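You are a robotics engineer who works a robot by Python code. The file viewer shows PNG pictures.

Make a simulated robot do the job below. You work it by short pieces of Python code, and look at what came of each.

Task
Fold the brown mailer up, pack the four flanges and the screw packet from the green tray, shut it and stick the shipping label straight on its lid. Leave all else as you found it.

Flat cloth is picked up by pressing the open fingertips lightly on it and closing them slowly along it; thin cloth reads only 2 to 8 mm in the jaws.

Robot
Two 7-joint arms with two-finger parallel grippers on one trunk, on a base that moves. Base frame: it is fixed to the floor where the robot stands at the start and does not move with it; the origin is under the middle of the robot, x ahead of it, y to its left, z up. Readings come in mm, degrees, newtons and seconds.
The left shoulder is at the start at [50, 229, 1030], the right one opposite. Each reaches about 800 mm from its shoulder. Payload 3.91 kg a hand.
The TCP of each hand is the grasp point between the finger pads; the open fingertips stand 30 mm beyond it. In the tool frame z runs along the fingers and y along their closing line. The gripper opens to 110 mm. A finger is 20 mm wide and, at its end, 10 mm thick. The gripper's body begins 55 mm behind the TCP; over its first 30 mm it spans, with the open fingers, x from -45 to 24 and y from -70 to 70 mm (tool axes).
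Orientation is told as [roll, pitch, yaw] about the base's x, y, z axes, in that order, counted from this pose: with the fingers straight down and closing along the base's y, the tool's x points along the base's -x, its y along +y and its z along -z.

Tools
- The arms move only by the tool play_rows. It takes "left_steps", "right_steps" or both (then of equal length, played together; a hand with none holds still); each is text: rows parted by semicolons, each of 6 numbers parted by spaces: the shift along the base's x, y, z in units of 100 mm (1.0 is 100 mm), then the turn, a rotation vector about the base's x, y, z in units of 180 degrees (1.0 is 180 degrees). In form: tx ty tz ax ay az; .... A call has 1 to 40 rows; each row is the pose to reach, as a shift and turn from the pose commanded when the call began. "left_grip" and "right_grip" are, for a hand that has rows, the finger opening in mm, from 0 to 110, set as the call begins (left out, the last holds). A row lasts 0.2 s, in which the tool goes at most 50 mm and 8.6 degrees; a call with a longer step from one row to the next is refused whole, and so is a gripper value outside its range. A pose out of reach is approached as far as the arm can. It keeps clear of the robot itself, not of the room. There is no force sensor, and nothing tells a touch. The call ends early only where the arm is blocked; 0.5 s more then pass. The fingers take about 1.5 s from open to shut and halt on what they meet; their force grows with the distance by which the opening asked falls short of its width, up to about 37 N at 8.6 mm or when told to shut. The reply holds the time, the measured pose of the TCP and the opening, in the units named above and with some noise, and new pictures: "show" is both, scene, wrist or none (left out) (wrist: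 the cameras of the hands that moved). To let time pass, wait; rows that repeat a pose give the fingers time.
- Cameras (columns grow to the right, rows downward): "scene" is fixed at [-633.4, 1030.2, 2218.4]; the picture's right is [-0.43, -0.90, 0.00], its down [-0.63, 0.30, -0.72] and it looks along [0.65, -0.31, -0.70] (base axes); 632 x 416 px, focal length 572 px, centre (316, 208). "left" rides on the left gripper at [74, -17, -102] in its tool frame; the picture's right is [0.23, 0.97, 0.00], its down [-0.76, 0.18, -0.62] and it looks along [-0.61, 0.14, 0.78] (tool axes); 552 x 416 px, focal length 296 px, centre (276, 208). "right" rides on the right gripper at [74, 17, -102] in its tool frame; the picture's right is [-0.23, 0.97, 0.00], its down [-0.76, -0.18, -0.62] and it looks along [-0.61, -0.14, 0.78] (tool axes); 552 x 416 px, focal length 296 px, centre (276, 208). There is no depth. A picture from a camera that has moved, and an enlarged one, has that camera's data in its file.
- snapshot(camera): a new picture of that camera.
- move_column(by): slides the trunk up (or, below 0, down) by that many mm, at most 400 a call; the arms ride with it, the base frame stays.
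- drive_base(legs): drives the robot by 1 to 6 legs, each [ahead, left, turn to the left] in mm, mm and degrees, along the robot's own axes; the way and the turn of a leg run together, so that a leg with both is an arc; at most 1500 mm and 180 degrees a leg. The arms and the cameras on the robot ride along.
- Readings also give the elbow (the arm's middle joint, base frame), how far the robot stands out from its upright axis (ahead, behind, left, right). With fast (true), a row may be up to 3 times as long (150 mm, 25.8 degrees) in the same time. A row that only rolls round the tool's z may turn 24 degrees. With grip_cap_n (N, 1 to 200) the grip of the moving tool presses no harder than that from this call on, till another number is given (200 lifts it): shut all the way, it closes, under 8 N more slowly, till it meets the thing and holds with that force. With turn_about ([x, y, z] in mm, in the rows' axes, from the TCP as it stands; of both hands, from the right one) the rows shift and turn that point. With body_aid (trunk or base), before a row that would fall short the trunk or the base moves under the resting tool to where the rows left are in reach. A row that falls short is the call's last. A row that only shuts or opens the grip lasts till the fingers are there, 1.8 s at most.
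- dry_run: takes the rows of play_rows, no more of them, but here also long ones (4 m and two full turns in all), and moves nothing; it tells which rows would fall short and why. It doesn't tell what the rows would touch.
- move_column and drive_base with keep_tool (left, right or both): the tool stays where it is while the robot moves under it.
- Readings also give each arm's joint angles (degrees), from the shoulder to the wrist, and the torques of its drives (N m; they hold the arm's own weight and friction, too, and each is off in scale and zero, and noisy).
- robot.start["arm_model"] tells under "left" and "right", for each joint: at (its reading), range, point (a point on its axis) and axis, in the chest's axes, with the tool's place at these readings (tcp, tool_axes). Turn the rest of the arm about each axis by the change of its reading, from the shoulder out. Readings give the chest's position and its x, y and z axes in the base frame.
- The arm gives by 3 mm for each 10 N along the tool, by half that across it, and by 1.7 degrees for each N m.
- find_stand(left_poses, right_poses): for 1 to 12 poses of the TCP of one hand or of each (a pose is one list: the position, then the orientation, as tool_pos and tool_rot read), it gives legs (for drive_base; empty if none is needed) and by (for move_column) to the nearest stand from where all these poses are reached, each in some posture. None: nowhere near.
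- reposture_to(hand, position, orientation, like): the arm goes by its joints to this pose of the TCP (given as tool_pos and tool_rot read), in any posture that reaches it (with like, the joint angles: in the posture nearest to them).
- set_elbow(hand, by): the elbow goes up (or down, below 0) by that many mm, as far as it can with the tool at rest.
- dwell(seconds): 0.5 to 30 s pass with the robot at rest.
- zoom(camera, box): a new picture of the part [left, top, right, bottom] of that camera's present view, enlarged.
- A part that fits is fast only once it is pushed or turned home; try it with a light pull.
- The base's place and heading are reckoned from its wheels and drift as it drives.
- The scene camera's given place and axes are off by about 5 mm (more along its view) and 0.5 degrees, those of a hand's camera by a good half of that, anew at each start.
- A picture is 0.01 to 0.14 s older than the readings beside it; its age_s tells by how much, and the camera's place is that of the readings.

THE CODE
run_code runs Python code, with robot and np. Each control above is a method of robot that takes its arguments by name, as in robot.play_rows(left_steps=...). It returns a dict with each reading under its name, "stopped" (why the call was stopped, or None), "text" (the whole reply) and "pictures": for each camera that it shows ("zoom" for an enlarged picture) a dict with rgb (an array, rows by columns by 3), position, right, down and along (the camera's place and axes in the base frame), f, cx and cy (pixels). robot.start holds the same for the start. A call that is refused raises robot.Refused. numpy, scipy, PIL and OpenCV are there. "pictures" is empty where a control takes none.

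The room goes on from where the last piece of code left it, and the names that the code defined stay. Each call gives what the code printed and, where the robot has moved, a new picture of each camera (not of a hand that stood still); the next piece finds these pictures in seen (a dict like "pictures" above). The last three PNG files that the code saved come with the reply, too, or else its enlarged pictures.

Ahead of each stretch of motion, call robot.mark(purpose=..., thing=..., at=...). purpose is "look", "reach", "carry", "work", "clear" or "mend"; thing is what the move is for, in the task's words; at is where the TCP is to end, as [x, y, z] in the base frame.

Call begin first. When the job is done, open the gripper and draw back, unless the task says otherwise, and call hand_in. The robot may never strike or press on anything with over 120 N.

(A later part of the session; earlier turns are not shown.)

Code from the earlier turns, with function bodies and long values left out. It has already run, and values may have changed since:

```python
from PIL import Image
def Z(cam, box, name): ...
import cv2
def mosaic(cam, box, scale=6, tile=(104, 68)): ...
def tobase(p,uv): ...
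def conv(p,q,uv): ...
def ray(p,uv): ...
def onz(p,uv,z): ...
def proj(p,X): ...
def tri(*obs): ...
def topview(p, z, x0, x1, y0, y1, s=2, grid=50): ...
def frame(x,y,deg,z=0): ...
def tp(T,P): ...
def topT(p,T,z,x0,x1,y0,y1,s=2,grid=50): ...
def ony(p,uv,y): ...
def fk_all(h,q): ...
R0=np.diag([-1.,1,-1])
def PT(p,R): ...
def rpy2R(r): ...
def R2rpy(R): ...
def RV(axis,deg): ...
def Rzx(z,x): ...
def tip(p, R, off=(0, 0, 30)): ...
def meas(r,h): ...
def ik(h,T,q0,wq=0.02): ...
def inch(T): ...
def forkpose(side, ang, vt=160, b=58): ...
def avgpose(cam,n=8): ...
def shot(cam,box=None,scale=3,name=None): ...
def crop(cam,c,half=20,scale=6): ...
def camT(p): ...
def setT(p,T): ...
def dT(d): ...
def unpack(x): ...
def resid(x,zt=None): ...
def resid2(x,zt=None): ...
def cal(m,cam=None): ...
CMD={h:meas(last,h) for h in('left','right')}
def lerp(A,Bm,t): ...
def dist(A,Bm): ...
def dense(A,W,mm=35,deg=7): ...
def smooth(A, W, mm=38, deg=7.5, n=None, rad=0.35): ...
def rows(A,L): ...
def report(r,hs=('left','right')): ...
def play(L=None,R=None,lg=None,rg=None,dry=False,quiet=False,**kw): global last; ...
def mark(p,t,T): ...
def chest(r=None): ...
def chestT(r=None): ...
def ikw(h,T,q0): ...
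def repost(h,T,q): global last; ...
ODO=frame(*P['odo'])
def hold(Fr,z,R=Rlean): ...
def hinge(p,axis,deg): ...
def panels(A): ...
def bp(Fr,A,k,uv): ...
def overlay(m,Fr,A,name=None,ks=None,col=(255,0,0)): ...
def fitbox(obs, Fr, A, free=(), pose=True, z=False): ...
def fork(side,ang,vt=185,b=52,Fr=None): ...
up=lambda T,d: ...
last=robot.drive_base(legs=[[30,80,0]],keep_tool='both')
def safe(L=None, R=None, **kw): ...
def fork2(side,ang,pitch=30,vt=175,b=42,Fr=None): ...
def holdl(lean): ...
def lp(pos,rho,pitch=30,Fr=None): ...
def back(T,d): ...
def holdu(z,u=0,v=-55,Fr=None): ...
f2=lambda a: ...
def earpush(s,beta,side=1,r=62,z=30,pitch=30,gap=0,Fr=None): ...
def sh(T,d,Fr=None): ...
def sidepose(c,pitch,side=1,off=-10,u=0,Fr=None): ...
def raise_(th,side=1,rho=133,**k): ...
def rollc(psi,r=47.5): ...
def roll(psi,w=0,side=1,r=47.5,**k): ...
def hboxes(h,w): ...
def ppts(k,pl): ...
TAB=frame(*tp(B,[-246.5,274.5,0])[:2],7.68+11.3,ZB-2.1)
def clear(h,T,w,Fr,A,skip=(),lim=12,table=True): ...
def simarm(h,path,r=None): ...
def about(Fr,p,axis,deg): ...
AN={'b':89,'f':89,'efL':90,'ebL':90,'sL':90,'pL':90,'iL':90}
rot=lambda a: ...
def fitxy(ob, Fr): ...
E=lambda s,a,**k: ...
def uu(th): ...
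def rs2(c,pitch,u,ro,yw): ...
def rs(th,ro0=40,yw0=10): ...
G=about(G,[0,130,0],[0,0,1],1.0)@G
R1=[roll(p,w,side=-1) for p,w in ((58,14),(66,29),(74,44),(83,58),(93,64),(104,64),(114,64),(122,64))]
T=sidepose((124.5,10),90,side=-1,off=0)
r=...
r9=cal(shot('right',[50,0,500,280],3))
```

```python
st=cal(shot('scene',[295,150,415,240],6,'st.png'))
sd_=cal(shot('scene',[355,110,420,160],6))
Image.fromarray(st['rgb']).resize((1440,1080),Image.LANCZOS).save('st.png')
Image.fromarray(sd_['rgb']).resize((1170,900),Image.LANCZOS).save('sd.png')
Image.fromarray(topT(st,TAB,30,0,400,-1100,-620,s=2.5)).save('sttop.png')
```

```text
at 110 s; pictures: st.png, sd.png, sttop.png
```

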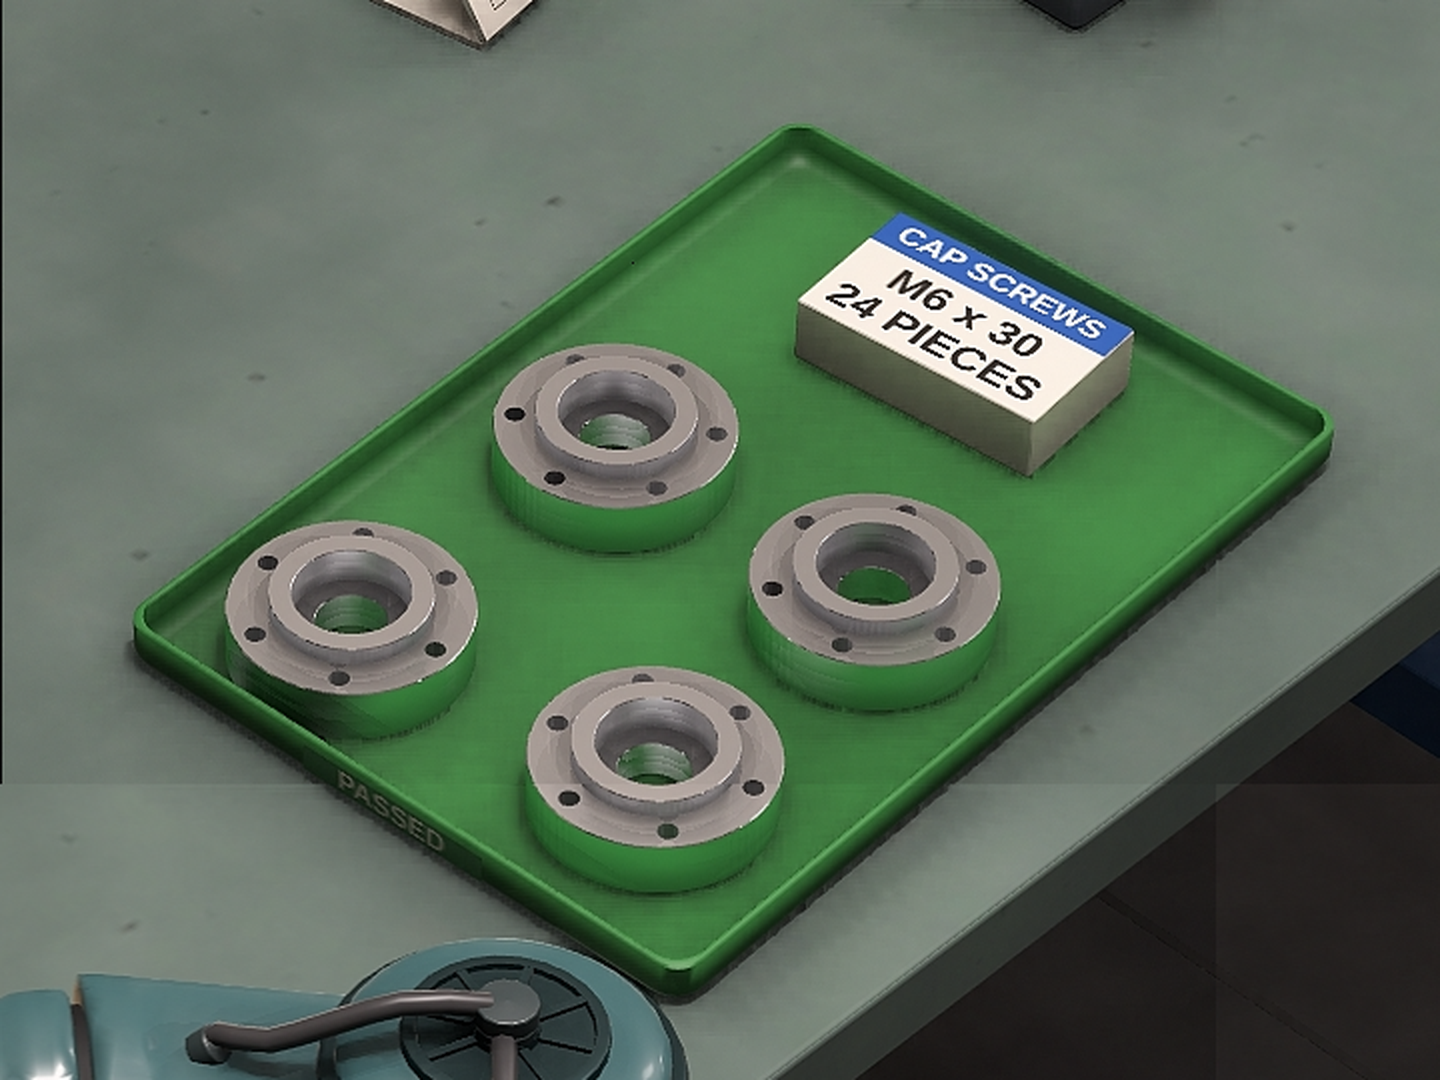

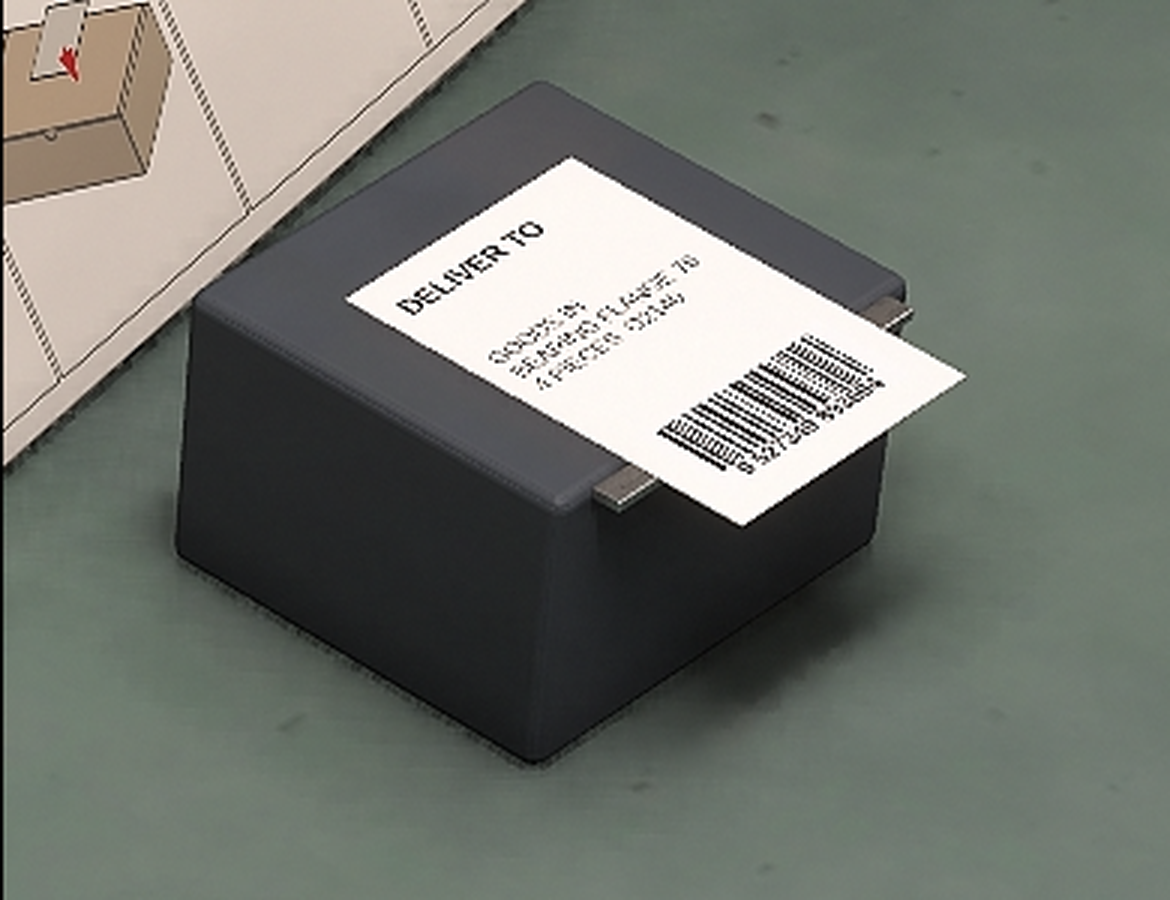

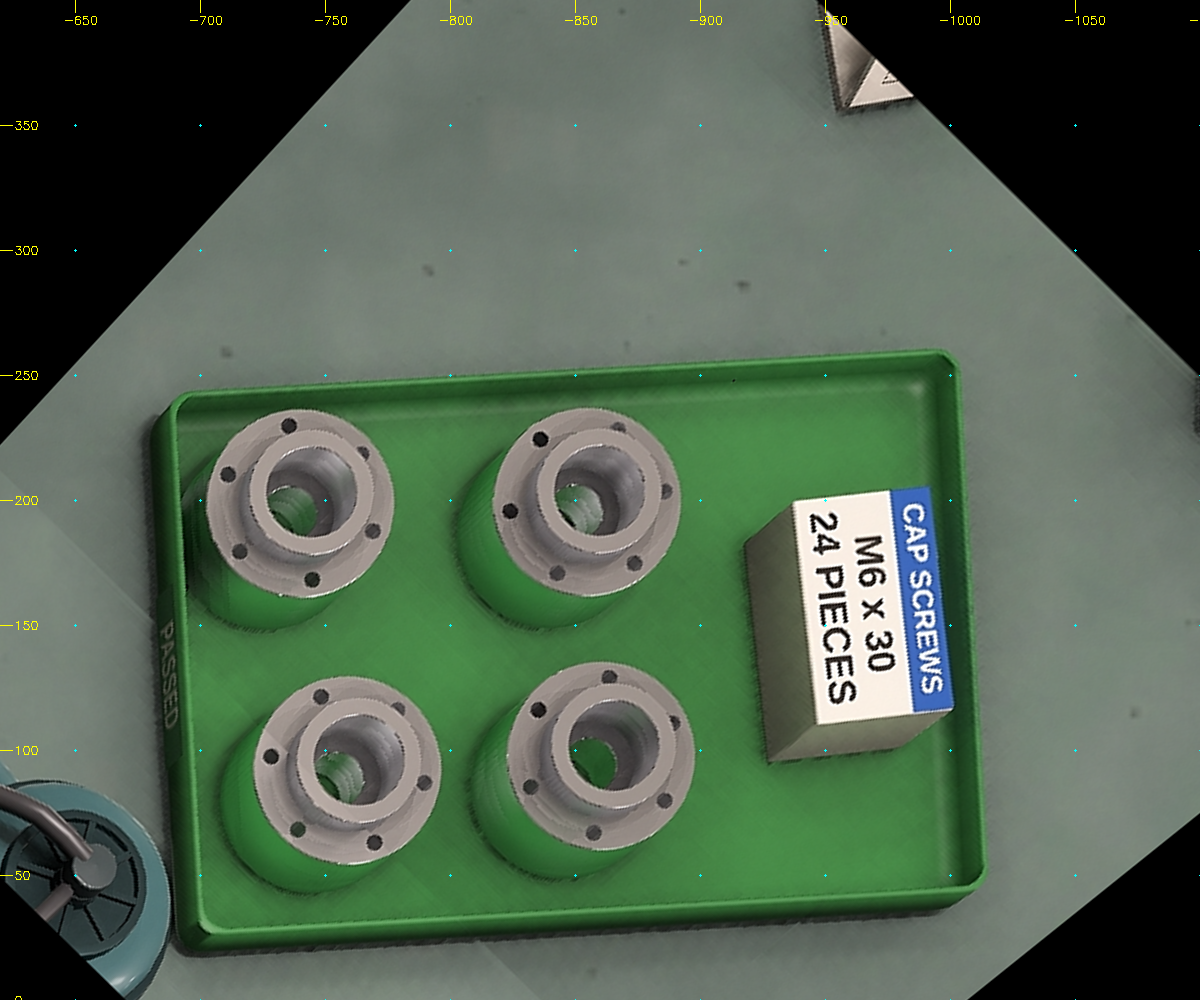

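```python
HL,HR=meas(last,'left'),meas(last,'right')
c=(tp(HL,[0,0,30])+tp(HR,[0,0,30]))/2;dv=tp(HL,[0,0,30])-tp(HR,[0,0,30]);yaw=np.degrees(np.arctan2(-dv[0],dv[1]))
G=frame(c[0],c[1],yaw,G[2,3]);Gi=np.linalg.inv(G)
print('span',np.linalg.norm(dv[:2]),'yaw',yaw,tp(Gi,tp(HL,[0,0,30])),tp(Gi,tp(HR,[0,0,30])))
gl=tip([0,130,tp(Gi,tp(HL,[0,0,30]))[2]],R0);gr=tip([0,-130,tp(Gi,tp(HR,[0,0,30]))[2]],R0)
RB=frame(*last['robot x, y, heading'],G[2,3])
Gup=RB@frame(490,40,0,45)
path=smooth(G,[up(G,35),Gup],mm=25,rad=0.5)
mark('carry','brown mailer',TAB@frame(170,-500,0,40))
safe(L=[T@gl for T in path],R=[T@gr for T in path])
tgt=TAB@frame(-320,-540,0)
def leg(A,Bt):
    D=np.linalg.inv(A)@Bt;th=np.arctan2(D[1,0],D[0,0])
    M=np.array([[np.sin(th)/th,-(1-np.cos(th))/th],[(1-np.cos(th))/th,np.sin(th)/th]]) if abs(th)>1e-4 else np.eye(2)
    a=np.linalg.solve(M,D[:2,3]);return [round(float(a[0]),1),round(float(a[1]),1),round(float(np.degrees(th)),2)]
RB=frame(*last['robot x, y, heading'])
legs=[[-50,-20,0],leg(RB@frame(-50,-20,0),tgt)];print(legs)
last=robot.drive_base(legs=legs);print(last['text'])
for h in CMD: CMD[h]=meas(last,h)
```

```text
span 259.07045804083435 yaw -0.07847125776838615 [  0.   129.54   6.86] [   0.   -129.54   20.15]
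left pos [ 519.2 1116.   862.3] err [-0.35  0.74 -2.  ] ang 0.4 w 8.7 q [  86   38  -82   94  -92   96 -124] elb [ 335 1350 1024]
right pos [518.9 855.1 876.1] err [ 2.07 -0.17 -1.5 ] ang 0.7 w 8.6 q [  90   26  -84   88  -90   96 -118] elb [ 365  603 1037]
t 111.9 stopped None chest [27.4, 950.6, 1037.1]
[[-50, -20, 0], [76.2, -549.9, 19.58]]
t: 117.6
left_tool_pos: [546.2, 731.6, 863.6]
left_tool_rot: [-0.1, -0.1, 20.6]
left_width: 8.7
left_joint angles: [86.5, 38.1, -82.1, 94.0, -92.4, 95.8, -124.1]
left_joint torques: [19.91, 0.01, 7.84, 0.89, 0.42, 0.34, -0.34]
left_elbow: [291.1, 887.3, 1024.1]
right_tool_pos: [638.3, 487.5, 875.1]
right_tool_rot: [0.0, 0.0, 20.6]
right_width: 8.6
right_joint angles: [89.8, 26.0, -84.4, 88.6, -90.4, 95.5, -117.6]
right_joint torques: [14.71, 0.35, 4.47, -0.96, -0.37, -0.04, 0.36]
right_elbow: [577.8, 192.8, 1037.0]
trunk travel left (down, up): [-256.0, 247.0]
robot x, y, heading: [144.7, 402.7, 20.4]
stands out: [539.0, 295.0, 470.0, 410.0]
chest position: [145.0, 402.1, 1037.1]
chest axes: [[0.9379, 0.3469, -0.0005], [-0.3469, 0.9379, 0.0001], [0.0005, 0.0001, 1.0]]
at 118 s; pictures: scene, right, left
```

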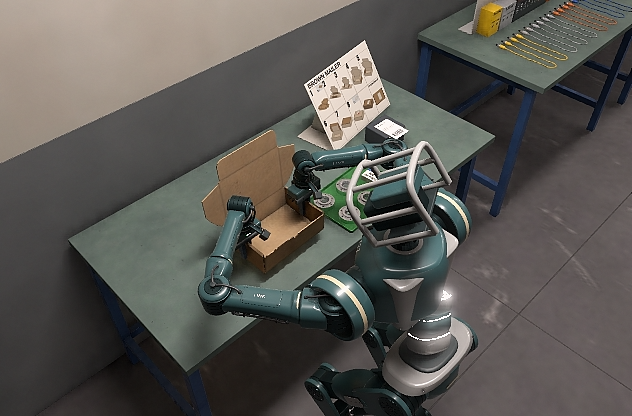

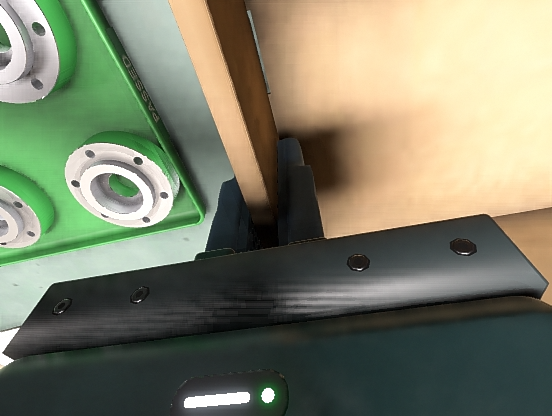

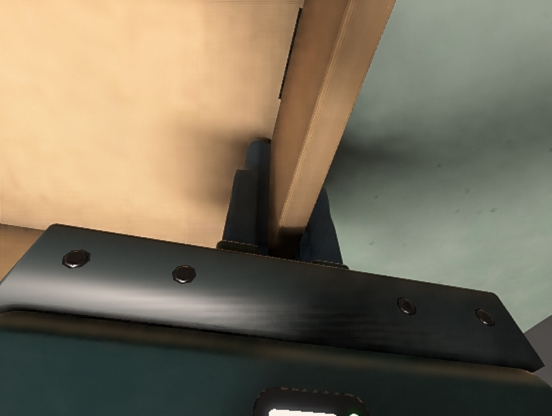

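```python
HL,HR=meas(last,'left'),meas(last,'right')
c=(tp(HL,[0,0,30])+tp(HR,[0,0,30]))/2;dv=tp(HL,[0,0,30])-tp(HR,[0,0,30]);yaw=np.degrees(np.arctan2(-dv[0],dv[1]))
Gh=frame(c[0],c[1],yaw,c[2]-13.5);print(Gh[:3,3],yaw,tp(np.linalg.inv(TAB),c))
G=frame(c[0],c[1],20,782.2)
path=[lerp(Gh,up(G,-0.8),t) for t in(0.15,0.45,0.75,0.93,1)]
mark('carry','brown mailer',G@gr)
safe(L=[T@gl for T in path],R=[T@gr for T in path])
mark('clear','brown mailer',G@gr)
play(L=[CMD['left']],R=[CMD['right']],lg=34,rg=34)
AN.update(b=88,f=88)
l9=cal(shot('left',[100,0,500,280],2.5));r9=cal(shot('right',[0,0,400,280],2.5))
Image.fromarray(np.hstack([l9['rgb'][:,100:850],r9['rgb'][:,200:950]])).save('z.png')
s9=cal(shot('scene',[190,115,350,290],6,'s9.png'))
```

```text
[592.28 609.53 825.85] 20.660224353164814 [ 175.06 -491.78   59.48]
left pos [548.1 732.1 820.5] err [0.28 0.41 2.24] ang 0.4 w 8.8 q [  82   38  -84   93  -96   91 -125] elb [ 288  886 1003]
right pos [635.1 485.5 832.3] err [-1.65 -1.87  0.75] ang 0.2 w 8.6 q [  86   26  -87   89  -94   91 -117] elb [ 579  193 1016]
t 119.0 stopped None chest [142.8, 401.2, 1037.0]
left pos [547.2 731.5 819.8] err [-0.62 -0.19  1.54] ang 0.4 w 33.8 q [  82   38  -84   94  -96   91 -125] elb [ 289  887 1003]
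right pos [635.3 486.7 831.2] err [-1.45 -0.67 -0.35] ang 0.2 w 33.8 q [  86   26  -87   90  -94   91 -117] elb [ 579  193 1016]
t 120.4 stopped None chest [143.2, 401.3, 1036.8]
at 120 s; pictures: scene, right, left, z.png, s9.png
```

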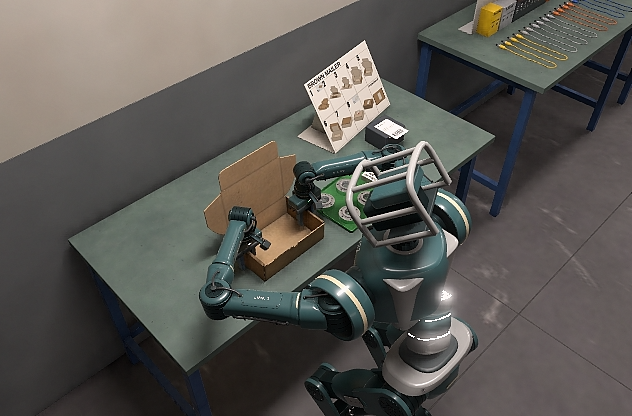

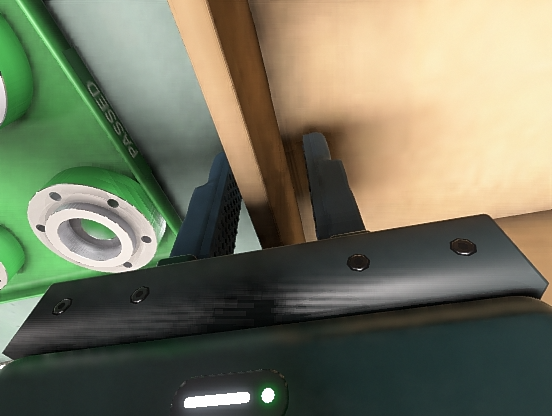

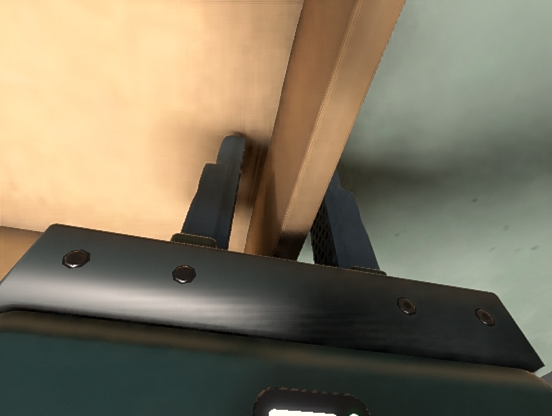

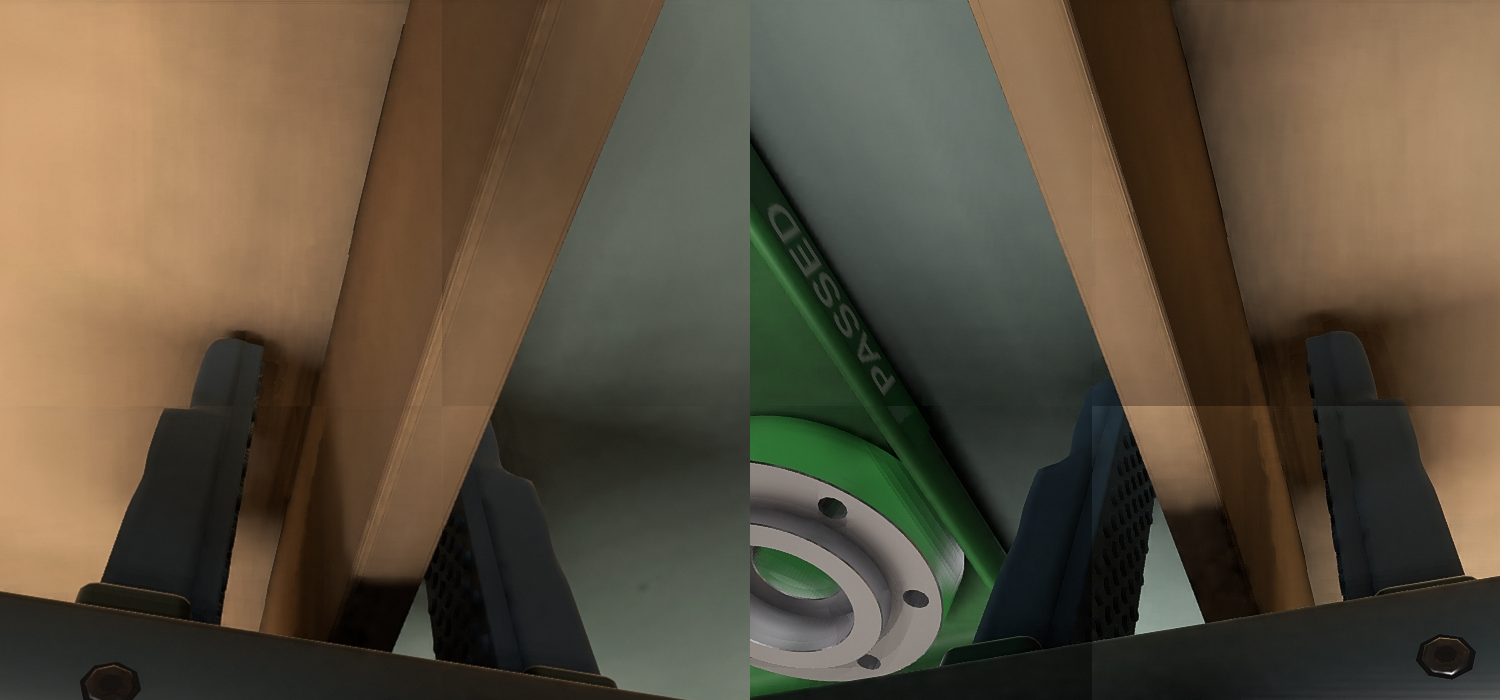

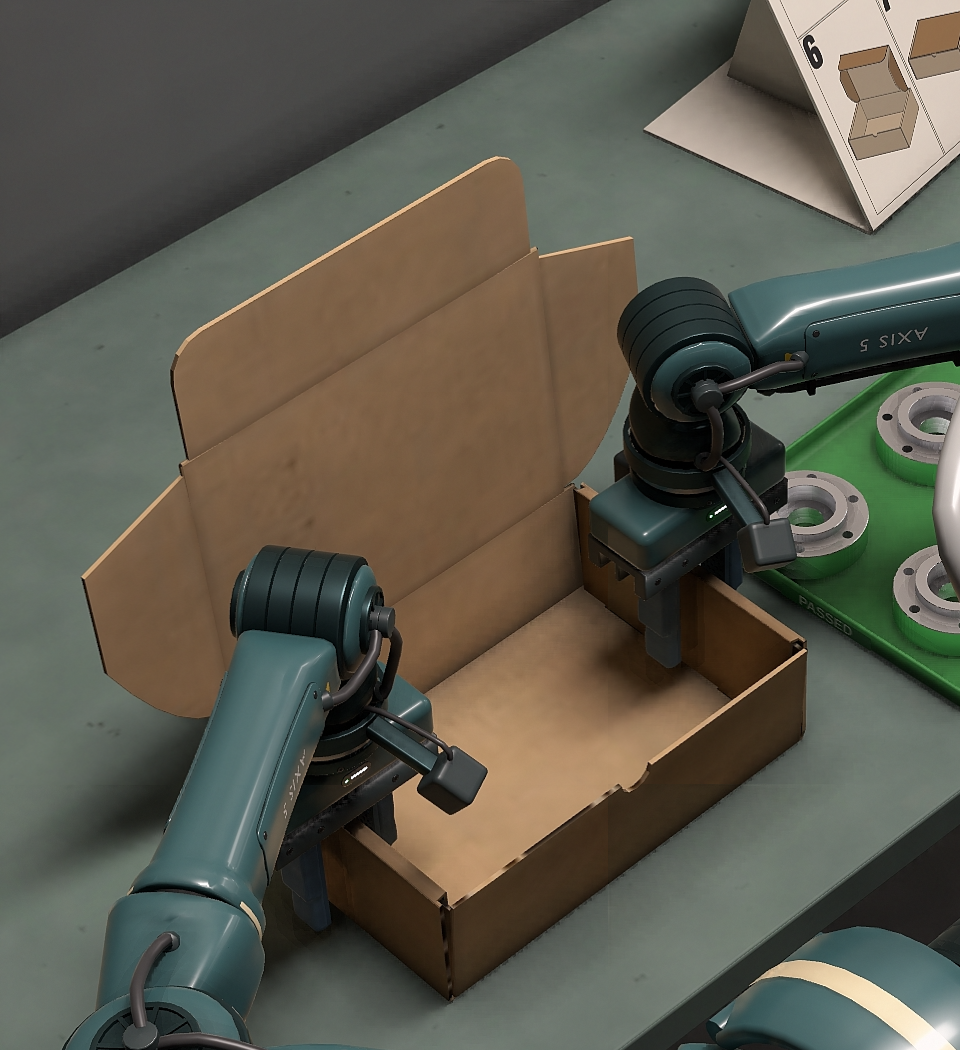

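```python
HL,HR=meas(last,'left'),meas(last,'right')
ob=[(s9,'base',(-90.5,132),(450,998)),(s9,'base',(-90.5,-132),(804,733)),(s9,'f',(-167,131),(448,908)),(s9,'f',(-167,-131),(804,650)),(s9,'lid',(342.3,122.5),(182,466)),(s9,'lid',(342.3,-122.5),(535,250)),(s9,'dL',(311.1,191.4),(84,578)),(s9,'dR',(311.1,-191.4),(632,238)),(s9,'b',(168,-131),(577,486))]
Gs,As=fitbox(ob,G,AN,('f','b','lid'))
print('hands in G',tp(np.linalg.inv(G),tp(HL,[0,0,30])),tp(np.linalg.inv(G),tp(HR,[0,0,30])))
Gi=np.linalg.inv(G)
print('L foot',[tp(Gi,onz(l9,(p[0]+100,p[1]),G[2,3])) for p in[(405,0),(262,632)]],'R foot',[tp(Gi,onz(r9,(p[0]-750+200,p[1]),G[2,3])) for p in[(1172,0),(1313,600)]])
print('L top',[tp(Gi,onz(l9,(p[0]+100,p[1]),G[2,3]+79)) for p in[(665,0),(392,650),(530,0),(340,640)]],'R top',[tp(Gi,onz(r9,(p[0]-750+200,p[1]),G[2,3]+79)) for p in[(968,0),(1207,620),(1072,0),(1250,605)]])
rr=cal(seen['right'],'right')
```

```text
shift [ 3.54 -2.88 -0.16 -0.  ] {'f': 85.8, 'b': 90.0, 'lid': -4.4} res [ 1. -0. -4.  4.  1. -0.  1. -2. -1. -0.  1. -2. -1.  1.  1. -0.  0. -1.]
hands in G [ -0.49 129.93   7.6 ] [  -1.49 -130.14   19.  ]
L foot [array([-69.4 , 123.96,   0.  ]), array([ 79.45, 126.63,   0.  ])] R foot [array([ -69.53, -126.56,    0.  ]), array([  80.61, -126.61,    0.  ])]
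L top [array([-77.66, 134.69,  79.  ]), array([ -8.38, 134.96,  79.  ]), array([-75.49, 125.63,  79.  ]), array([ -8.66, 128.13,  79.  ])] R top [array([ -76.95, -137.1 ,   79.  ]), array([   2.27, -136.26,   79.  ]), array([ -74.94, -128.33,   79.  ]), array([   0.62, -129.23,   79.  ])]
at 120 s; pictures: none, as the robot has not moved
```

```python
D=G@np.linalg.inv(Gs);D[2,3]=0
ODO=D@ODO;TAB=D@TAB;TABi=np.linalg.inv(TAB)
st=setT(st,D@camT(st));sd_=setT(sd_,D@camT(sd_))
G=G@frame(-0.5,-0.7,0);Gi=np.linalg.inv(G)
m=cal(shot('right',[0,140,200,300],6,'z.png'))
Image.fromarray(topT(m,TAB,23,120,280,-820,-660,s=6,grid=20)).save('z2.png')
```

```text
at 120 s; pictures: z.png, z2.png
```

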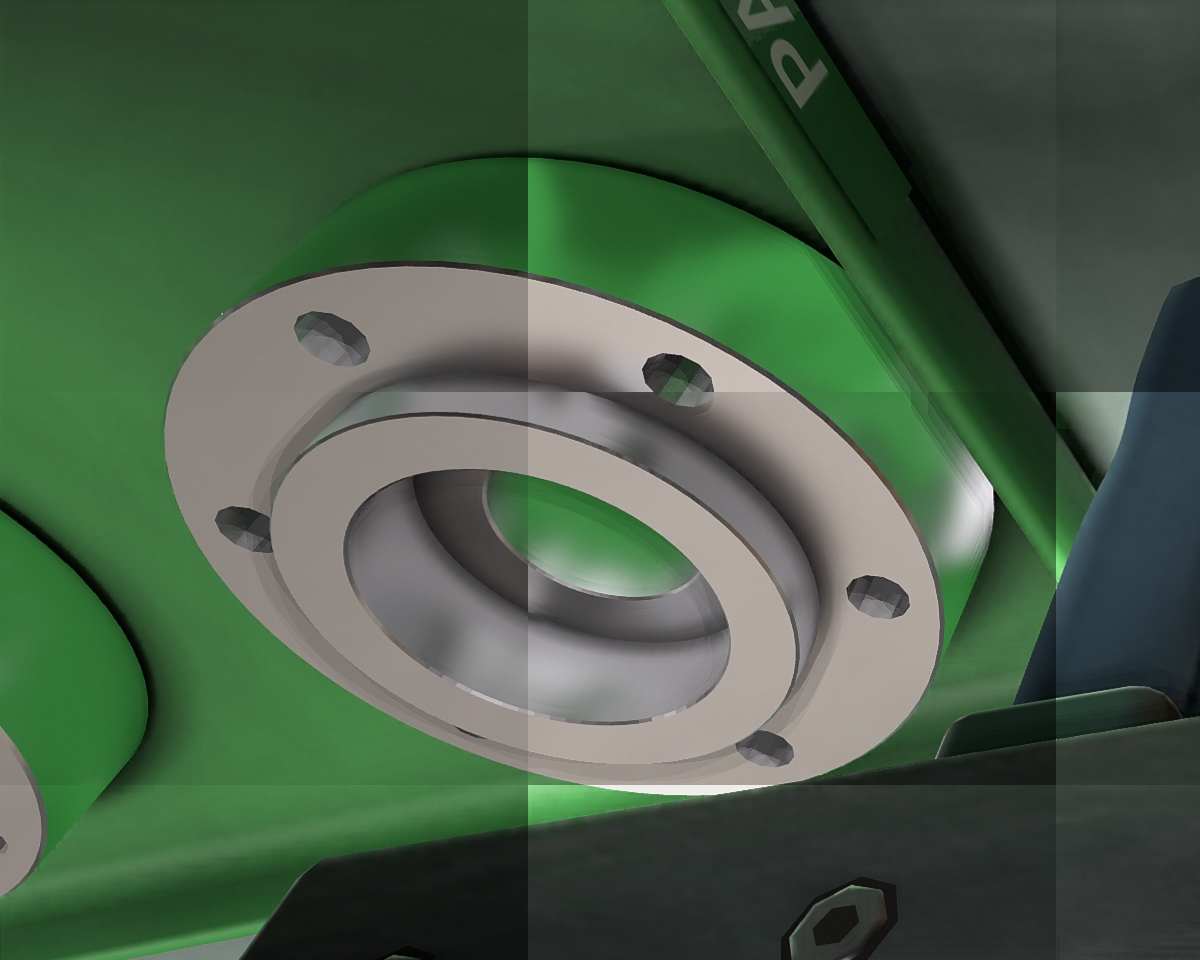

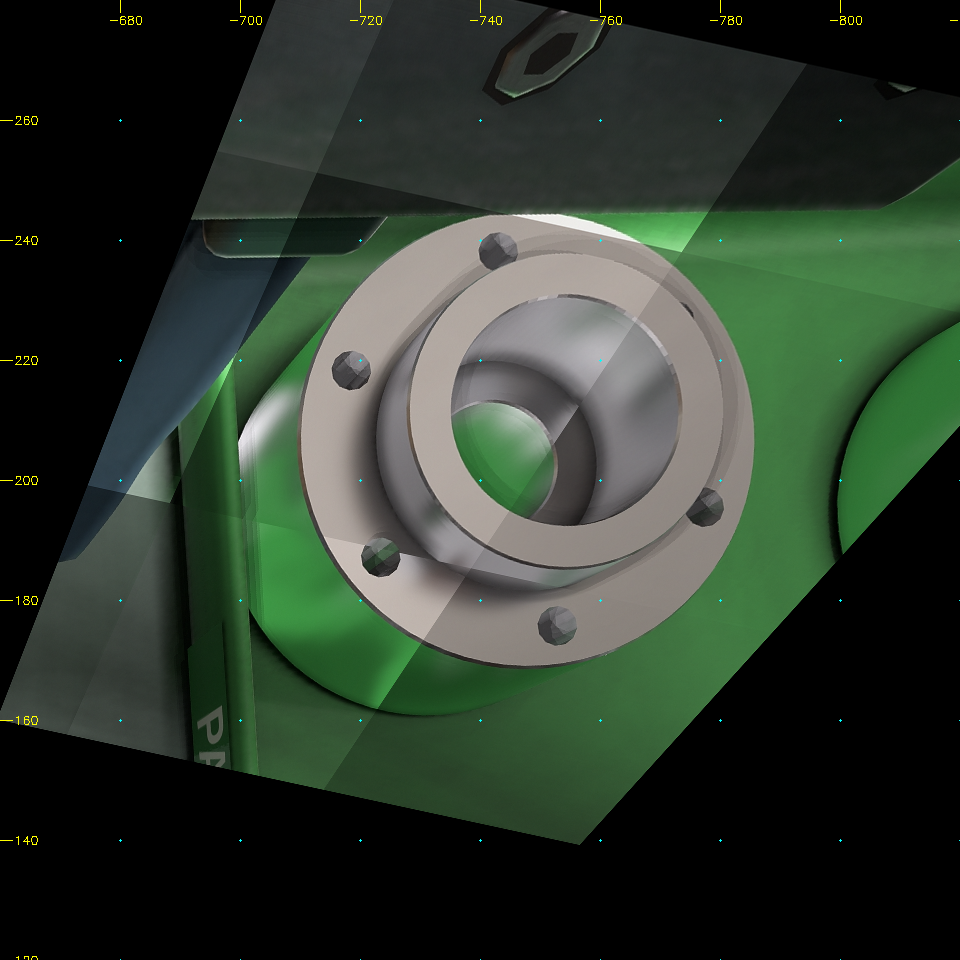

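```python
AN.update(f=86,b=90,lid=-4.4)
hub={'F1':(352,591),'F2':(617,410),'F3':(656,739),'F4':(878,563)}
FL={k:onz(st,np.array(v)/2,TAB[2,3]+29.5) for k,v in hub.items()}
off=tp(TAB,[206.7,-747.7,29.5])-FL['F1'];print('offset',off)
FL={k:tp(Gi,v+off)[:2] for k,v in FL.items()};print(FL)
pk=np.array([onz(st,np.array(v)/2,TAB[2,3]+27)+off for v in[(797,302),(900,213),(1135,327),(1035,421)]]);print(tp(Gi,pk))
def fpose(c,z,yaw,tilt=14):  # z: height of the flange's underside above the box floor's top
    return G@tip([c[0],c[1],z+12.5],RV([0,0,1],yaw)@RV([0,1,0],-tilt)@R0,(0,0,23))
PLACE={'C':((43,-64),0),'D':((-37,-64),0),'A':((41,17),-40),'B':((-39,17),40)}
for k,(c,y) in PLACE.items(): print(k,[clear('right',fpose(c,z,y),82,G,AN,skip=[('base','tip')],table=False) for z in(0,40,95)])
for k,y in (('F1',-55),('F3',-40),('F2',-30),('F4',0)): print(k,[clear('right',fpose(FL[k],z,y),92,G,AN,table=False) for z in(1,50,100)])
R1=smooth(CMD['right'],[up(CMD['right'],80),fpose((10,-190),112,-25,7),fpose(FL['F1'],85,-55),fpose(FL['F1'],50,-55)],rad=0.3)
for i,T in enumerate(R1): print(tp(Gi,tp(T,[0,0,30])).round(0),clear('right',T,34 if i<3 else 88,G,AN,table=False))
Lw=G@tip([0,290,215],Rzx([0,-.7,-.7],[0,0,1]))
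L1=smooth(CMD['left'],[up(CMD['left'],100),Lw],rad=0.4)
print([clear('left',T,34,G,AN) for T in L1])
play(L=L1,R=R1+[fpose(FL['F1'],1,-55),fpose(FL['F1'],100,-55),fpose((43,-64),100,0),fpose((43,-64),0,0)],dry=True);
```

```text
offset [ 4.04 -1.51 -0.  ]
{'F1': array([  24.77, -252.79]), 'F2': array([  23.37, -367.78]), 'F3': array([ -82.25, -270.42]), 'F4': array([ -78.81, -372.54])}
[[  19.45 -446.53   24.67]
 [  24.79 -501.57   24.67]
 [ -63.26 -511.75   24.67]
 [ -69.43 -456.45   24.67]]
C [[(4, 'iR', 'rail'), (4, 'pR', 'rail'), (5, 'iR', 'knuckle-'), (6, 'pR', 'knuckle-')], [(7, 'iR', 'shank-'), (8, 'pR', 'shank-'), (11, 'iR', 'tip-'), (12, 'ebR', 'shank-')], []]
D [[(4, 'iR', 'rail'), (4, 'pR', 'rail'), (6, 'iR', 'knuckle-'), (6, 'pR', 'knuckle-')], [(8, 'iR', 'shank-'), (8, 'pR', 'shank-'), (12, 'efR', 'shank-'), (12, 'iR', 'tip-')], []]
A [[(7, 'b', 'tip+'), (9, 'b', 'shank+'), (9, 'lid', 'rail')], [(7, 'b', 'tip+'), (9, 'b', 'shank+'), (10, 'lid', 'shank+'), (11, 'lid', 'rail')], [(9, 'lid', 'tip+')]]
B [[(0, 'f', 'knuckle+'), (1, 'f', 'shank+'), (5, 'f', 'rail'), (9, 'f', 'tip+')], [(8, 'f', 'shank+'), (12, 'f', 'tip+')], []]
F1 [[], [], []]
F3 [[], [], []]
F2 [[], [], []]
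F4 [[], [], []]
[   1. -129.   37.] []
[   1. -129.   72.] []
[   2. -136.  101.] []
[   5. -153.  106.] []
[   7. -169.  111.] []
[  10. -186.  116.] []
[  13. -201.  113.] []
[  17. -215.  107.] []
[  20. -229.  101.] []
[  23. -244.   95.] []
[  26. -254.   73.] []
[  26. -254.   56.] []
[[], [], [], [], [], [], [], [], [], [], [], [], [], [], [], [], []]
every row is in reach
at 120 s; pictures: scene
```

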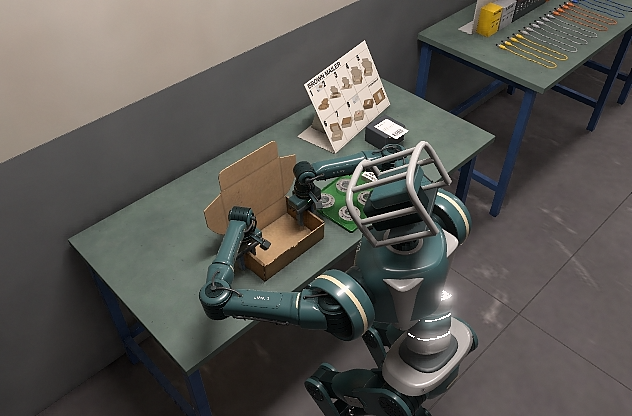

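```python
R1=smooth(CMD['right'],[up(CMD['right'],80),fpose((10,-190),112,-25,5),fpose(FL['F1'],80,-55,10),fpose(FL['F1'],45,-55,10)],rad=0.3)
mark('reach','flange',fpose(FL['F1'],3,-55,10))
safe(L=L1,R=R1,rg=90)
m=cal(shot('right',[0,0,552,280],2.5,'z.png'))
def topG(m,z,c,h=70,s=5): 
    return topT(m,G,z,c[0]-h,c[0]+h,c[1]-h,c[1]+h,s=s,grid=20)
im=topG(m,20.7,FL['F1']);cv2.circle(im,(350,350),190,(255,0,0),1);Image.fromarray(im).save('z2.png')
Image.fromarray(topT(m,G,20.7,-160,100,-520,-180,s=3,grid=20)).save('z3.png')
```

```text
left pos [ 484.8  898.6 1019. ] err [-0.81 -2.55  0.59] ang 0.2 w 33.8 q [ 89  62 -66  70 -53 101 -71] elb [ 172  939 1047]
right pos [696.  381.9 862.9] err [-2.52 -0.02  0.55] ang 0.2 w 90.3 q [  89   40  -87   94 -100   96  -72] elb [ 567  123 1036]
t 124.2 stopped None chest [142.7, 402.3, 1039.5]
at 124 s; pictures: scene, right, left, z.png, z2.png, z3.png
```

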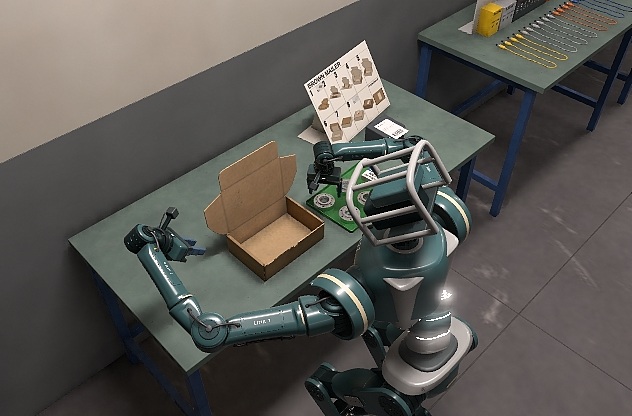

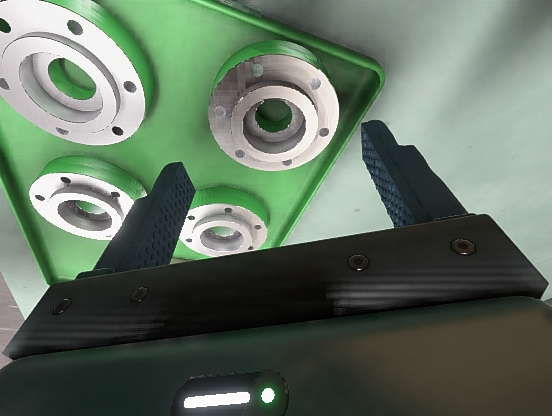

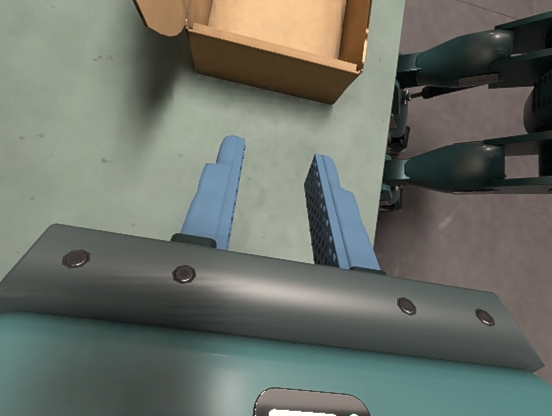

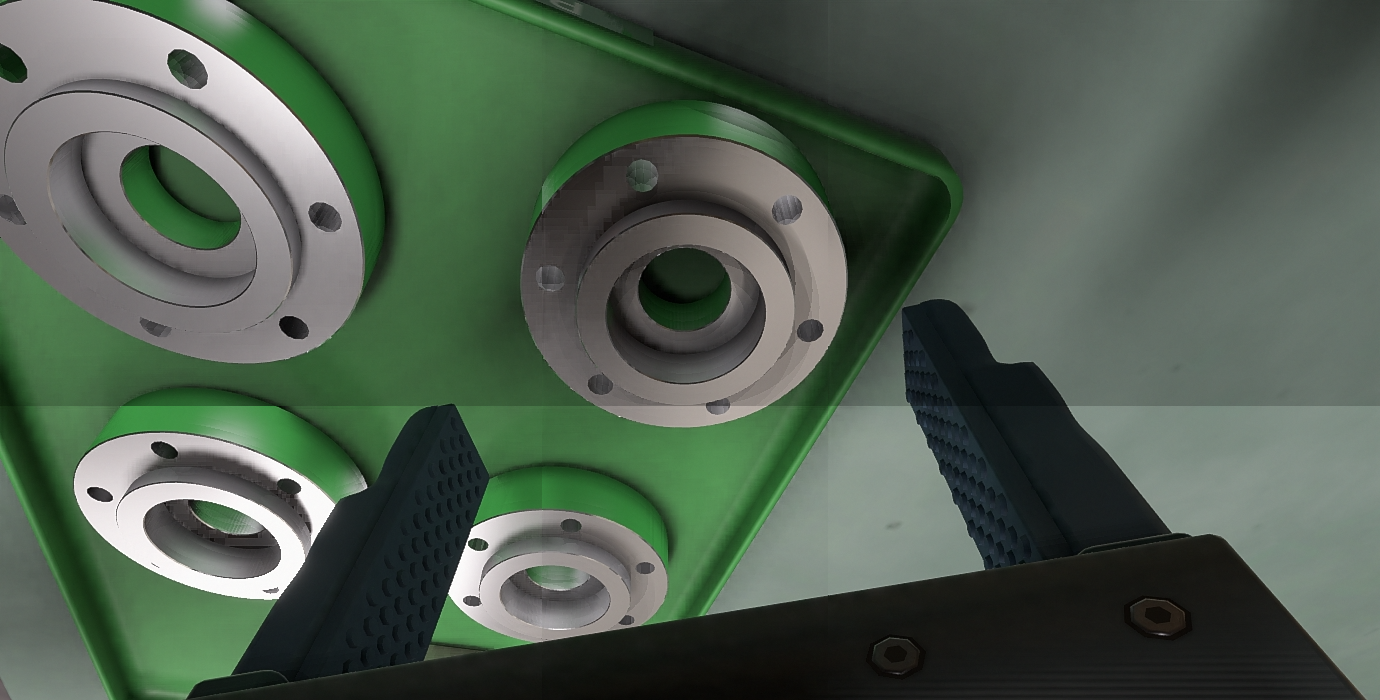

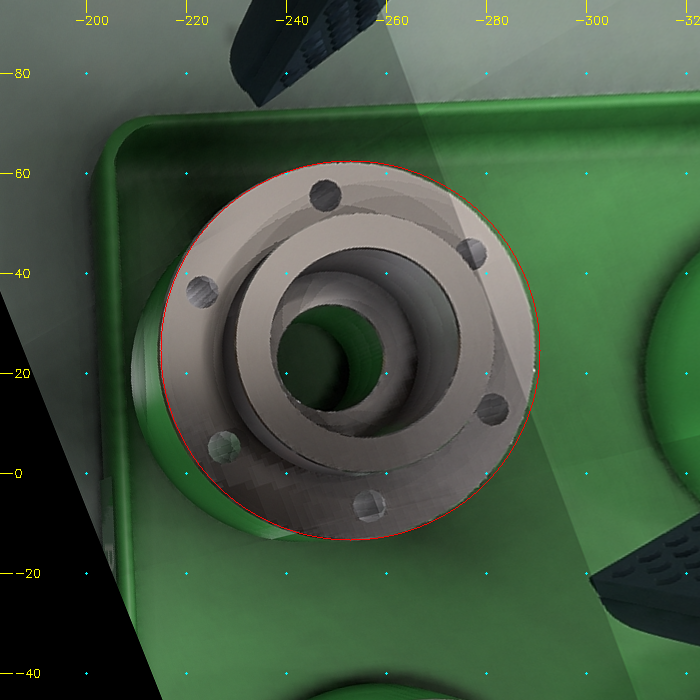

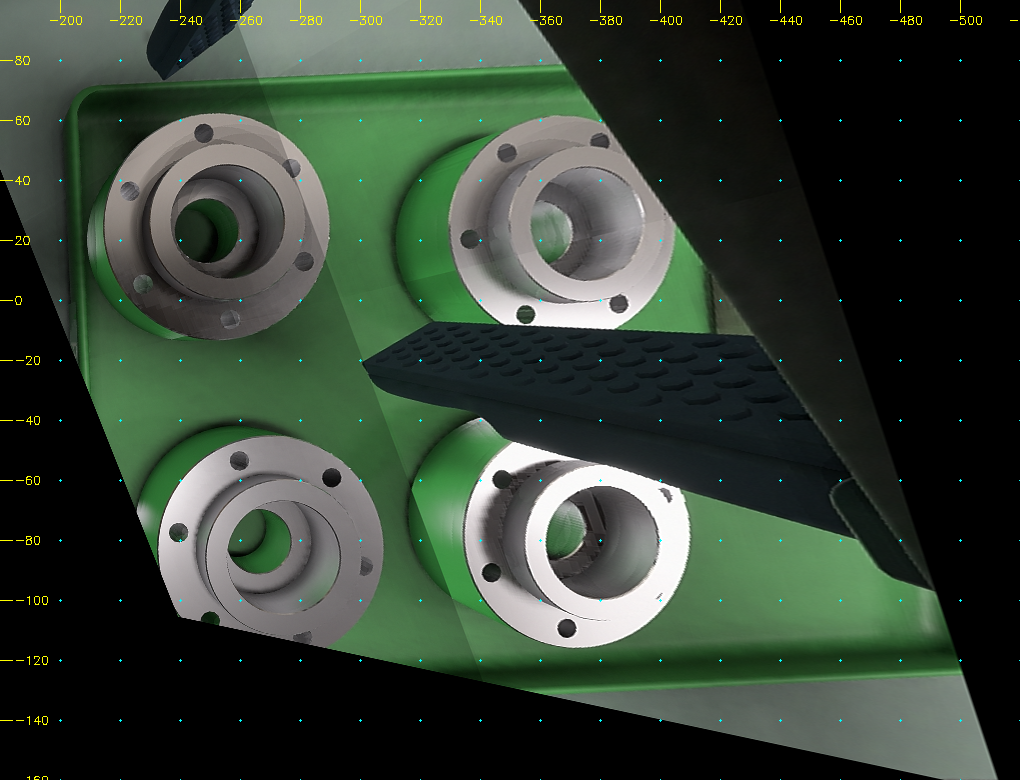

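```python
ZP=4
safe(R=[fpose(FL['F1'],z,y,10) for z,y in((32,-53),(18,-51),(8,-51),(ZP,-51))],rg=85)
play(R=[CMD['right']],rg=0)
W=[fpose(FL['F1'],104,-48,10),fpose((35,-150),108,-22,10),fpose((43,-64),104,0,10),fpose((43,-64),50,0,10)]
R1=smooth(CMD['right'],W,mm=32,deg=6,rad=0.3)
print(np.array([tp(Gi,tp(T,[0,0,23])).round(0) for T in R1]).T)
assert 72<last['right_width']<79
mark('carry','flange',fpose((43,-64),2,0,10))
safe(R=R1)
m=cal(shot('right',[0,0,552,280],2.5));overlay(m,G,AN,'z.png');
```

```text
left pos [ 484.9  898.4 1019. ] err [-0.71 -2.75  0.59] ang 0.3 w 33.8 q [ 89  62 -66  70 -53 101 -71] elb [ 172  939 1047]
right pos [696.1 382.3 821.5] err [-2.27  0.61  0.15] ang 0.3 w 85.2 q [  85   40  -89   94 -103   91  -75] elb [ 568  117 1021]
t 125.3 stopped None chest [142.7, 402.3, 1039.5]
left pos [ 484.9  898.4 1018.9] err [-0.71 -2.75  0.49] ang 0.3 w 33.8 q [ 89  62 -66  70 -53 101 -71] elb [ 172  939 1047]
right pos [696.2 382.5 821.7] err [-2.17  0.81  0.35] ang 0.3 w 75.2 q [  85   40  -89   94 -103   91  -75] elb [ 568  117 1021]
t 126.3 stopped None chest [142.7, 402.3, 1039.5]
[[  25.   25.   25.   26.   28.   30.   33.   35.   37.   39.   41.   43.   43.   43.]
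 [-253. -253. -253. -243. -220. -198. -175. -153. -130. -108.  -86.  -65.  -64.  -64.]
 [  32.   62.   93.  116.  118.  119.  120.  120.  120.  119.  118.  108.   78.   62.]]
left pos [ 485.1  898.5 1018.9] err [-0.51 -2.65  0.49] ang 0.3 w 33.8 q [ 89  62 -66  70 -53 101 -71] elb [ 172  939 1047]
right pos [649.4 563.  868.6] err [-1.2   1.09  1.25] ang 0.1 w 75.2 q [  89   15  -86   80 -100   89 -114] elb [ 573  253 1039]
t 129.5 stopped None chest [142.9, 402.4, 1039.5]
at 130 s; pictures: scene, right, z.png
```

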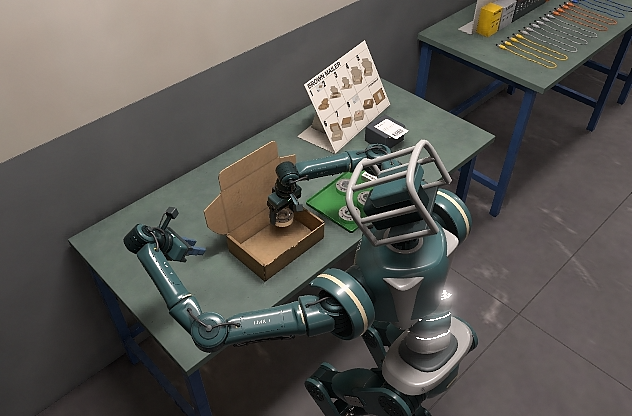

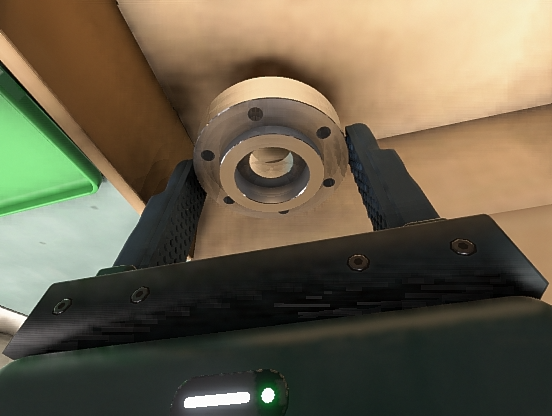

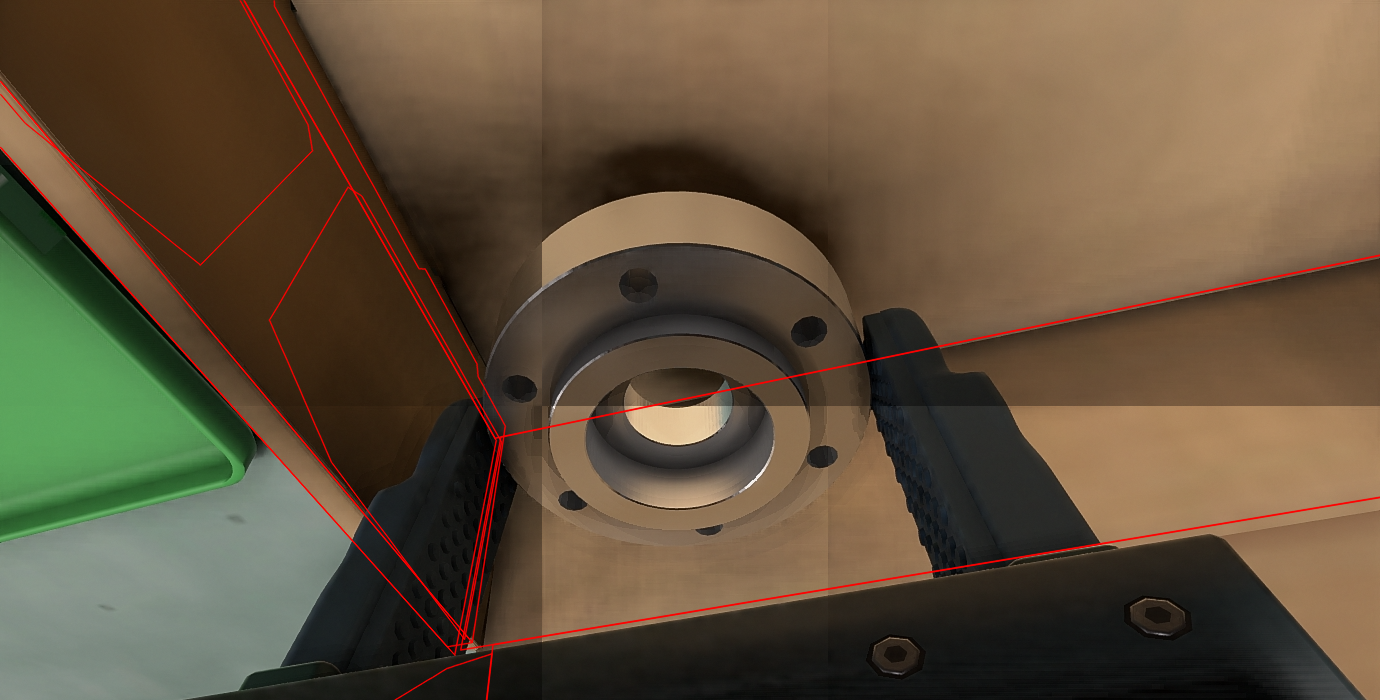

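```python
def put(c,yaw,tilt,z=2):
    safe(R=[fpose(c,zz,yaw,tilt) for zz in(32,16,7,z)],quiet=True)
    e=tp(Gi,meas(last,'right')[:3,3])-tp(Gi,CMD['right'][:3,3]);print('set down err',e)
    mark('clear','flange',fpose(c,100,yaw,tilt))
    play(R=[CMD['right']],rg=82,quiet=True)
def fetch(c0,y0,t0,k,yk,tk,via=None):
    W=[fpose(c0,98,y0,t0),fpose((np.array(c0)*0.3+FL[k]*0.7),102,y0*0.3+yk*0.7,t0*0.3+tk*0.7),fpose(FL[k],60,yk,tk),fpose(FL[k],34,yk,tk)]
    R=smooth(CMD['right'],W,mm=38,deg=7,rad=0.3)
    bad=[(i,x) for i,T in enumerate(R) for x in clear('right',T,82,G,AN,lim=3,table=False)];assert not bad,bad
    mark('reach','flange',fpose(FL[k],ZP,yk,tk))
    safe(R=R,quiet=True)
    safe(R=[fpose(FL[k],z,yk,tk) for z in(20,9,ZP)],rg=88,quiet=True)
    print('pick err',tp(Gi,meas(last,'right')[:3,3])-tp(Gi,CMD['right'][:3,3]))
    play(R=[CMD['right']],rg=0,quiet=True);print('width',last['right_width']);assert 72<last['right_width']<79
def bring(k,yk,tk,c,y):
    W=[fpose(FL[k],104,yk,tk),fpose((FL[k]+np.array(c))/2,108,(yk+y)/2,tk),fpose(c,104,y,tk),fpose(c,50,y,tk)]
    R=smooth(CMD['right'],W,mm=34,deg=6.5,rad=0.3)
    bad=[(i,x) for i,T in enumerate(R) for x in clear('right',T,76,G,AN,lim=3,table=False)];assert not bad,bad
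    mark('carry','flange',fpose(c,2,y,tk))
    safe(R=R)
put((43,-64),0,10)
fetch((43,-64),0,10,'F3',-40,0)
bring('F3',-40,0,(-37,-64),0)
m=cal(shot('right',[0,0,552,280],2.5));overlay(m,G,AN,'z.png');
```

```text
set down err [-2.31  0.09  1.65]
pick err [-1.9   1.37  1.8 ]
width 75.0
left pos [ 485.   899.1 1019.1] err [-0.61 -2.05  0.69] ang 0.3 w 33.8 q [ 90  62 -67  70 -52 101 -71] elb [ 171  938 1049]
right pos [575.9 536.1 868.2] err [-3.27  0.19  0.5 ] ang 0.1 w 75.0 q [  89   18  -86   92  -90   94 -106] elb [ 580  239 1038]
t 138.6 stopped None chest [144.0, 400.1, 1038.8]
at 139 s; pictures: scene, right, z.png
```

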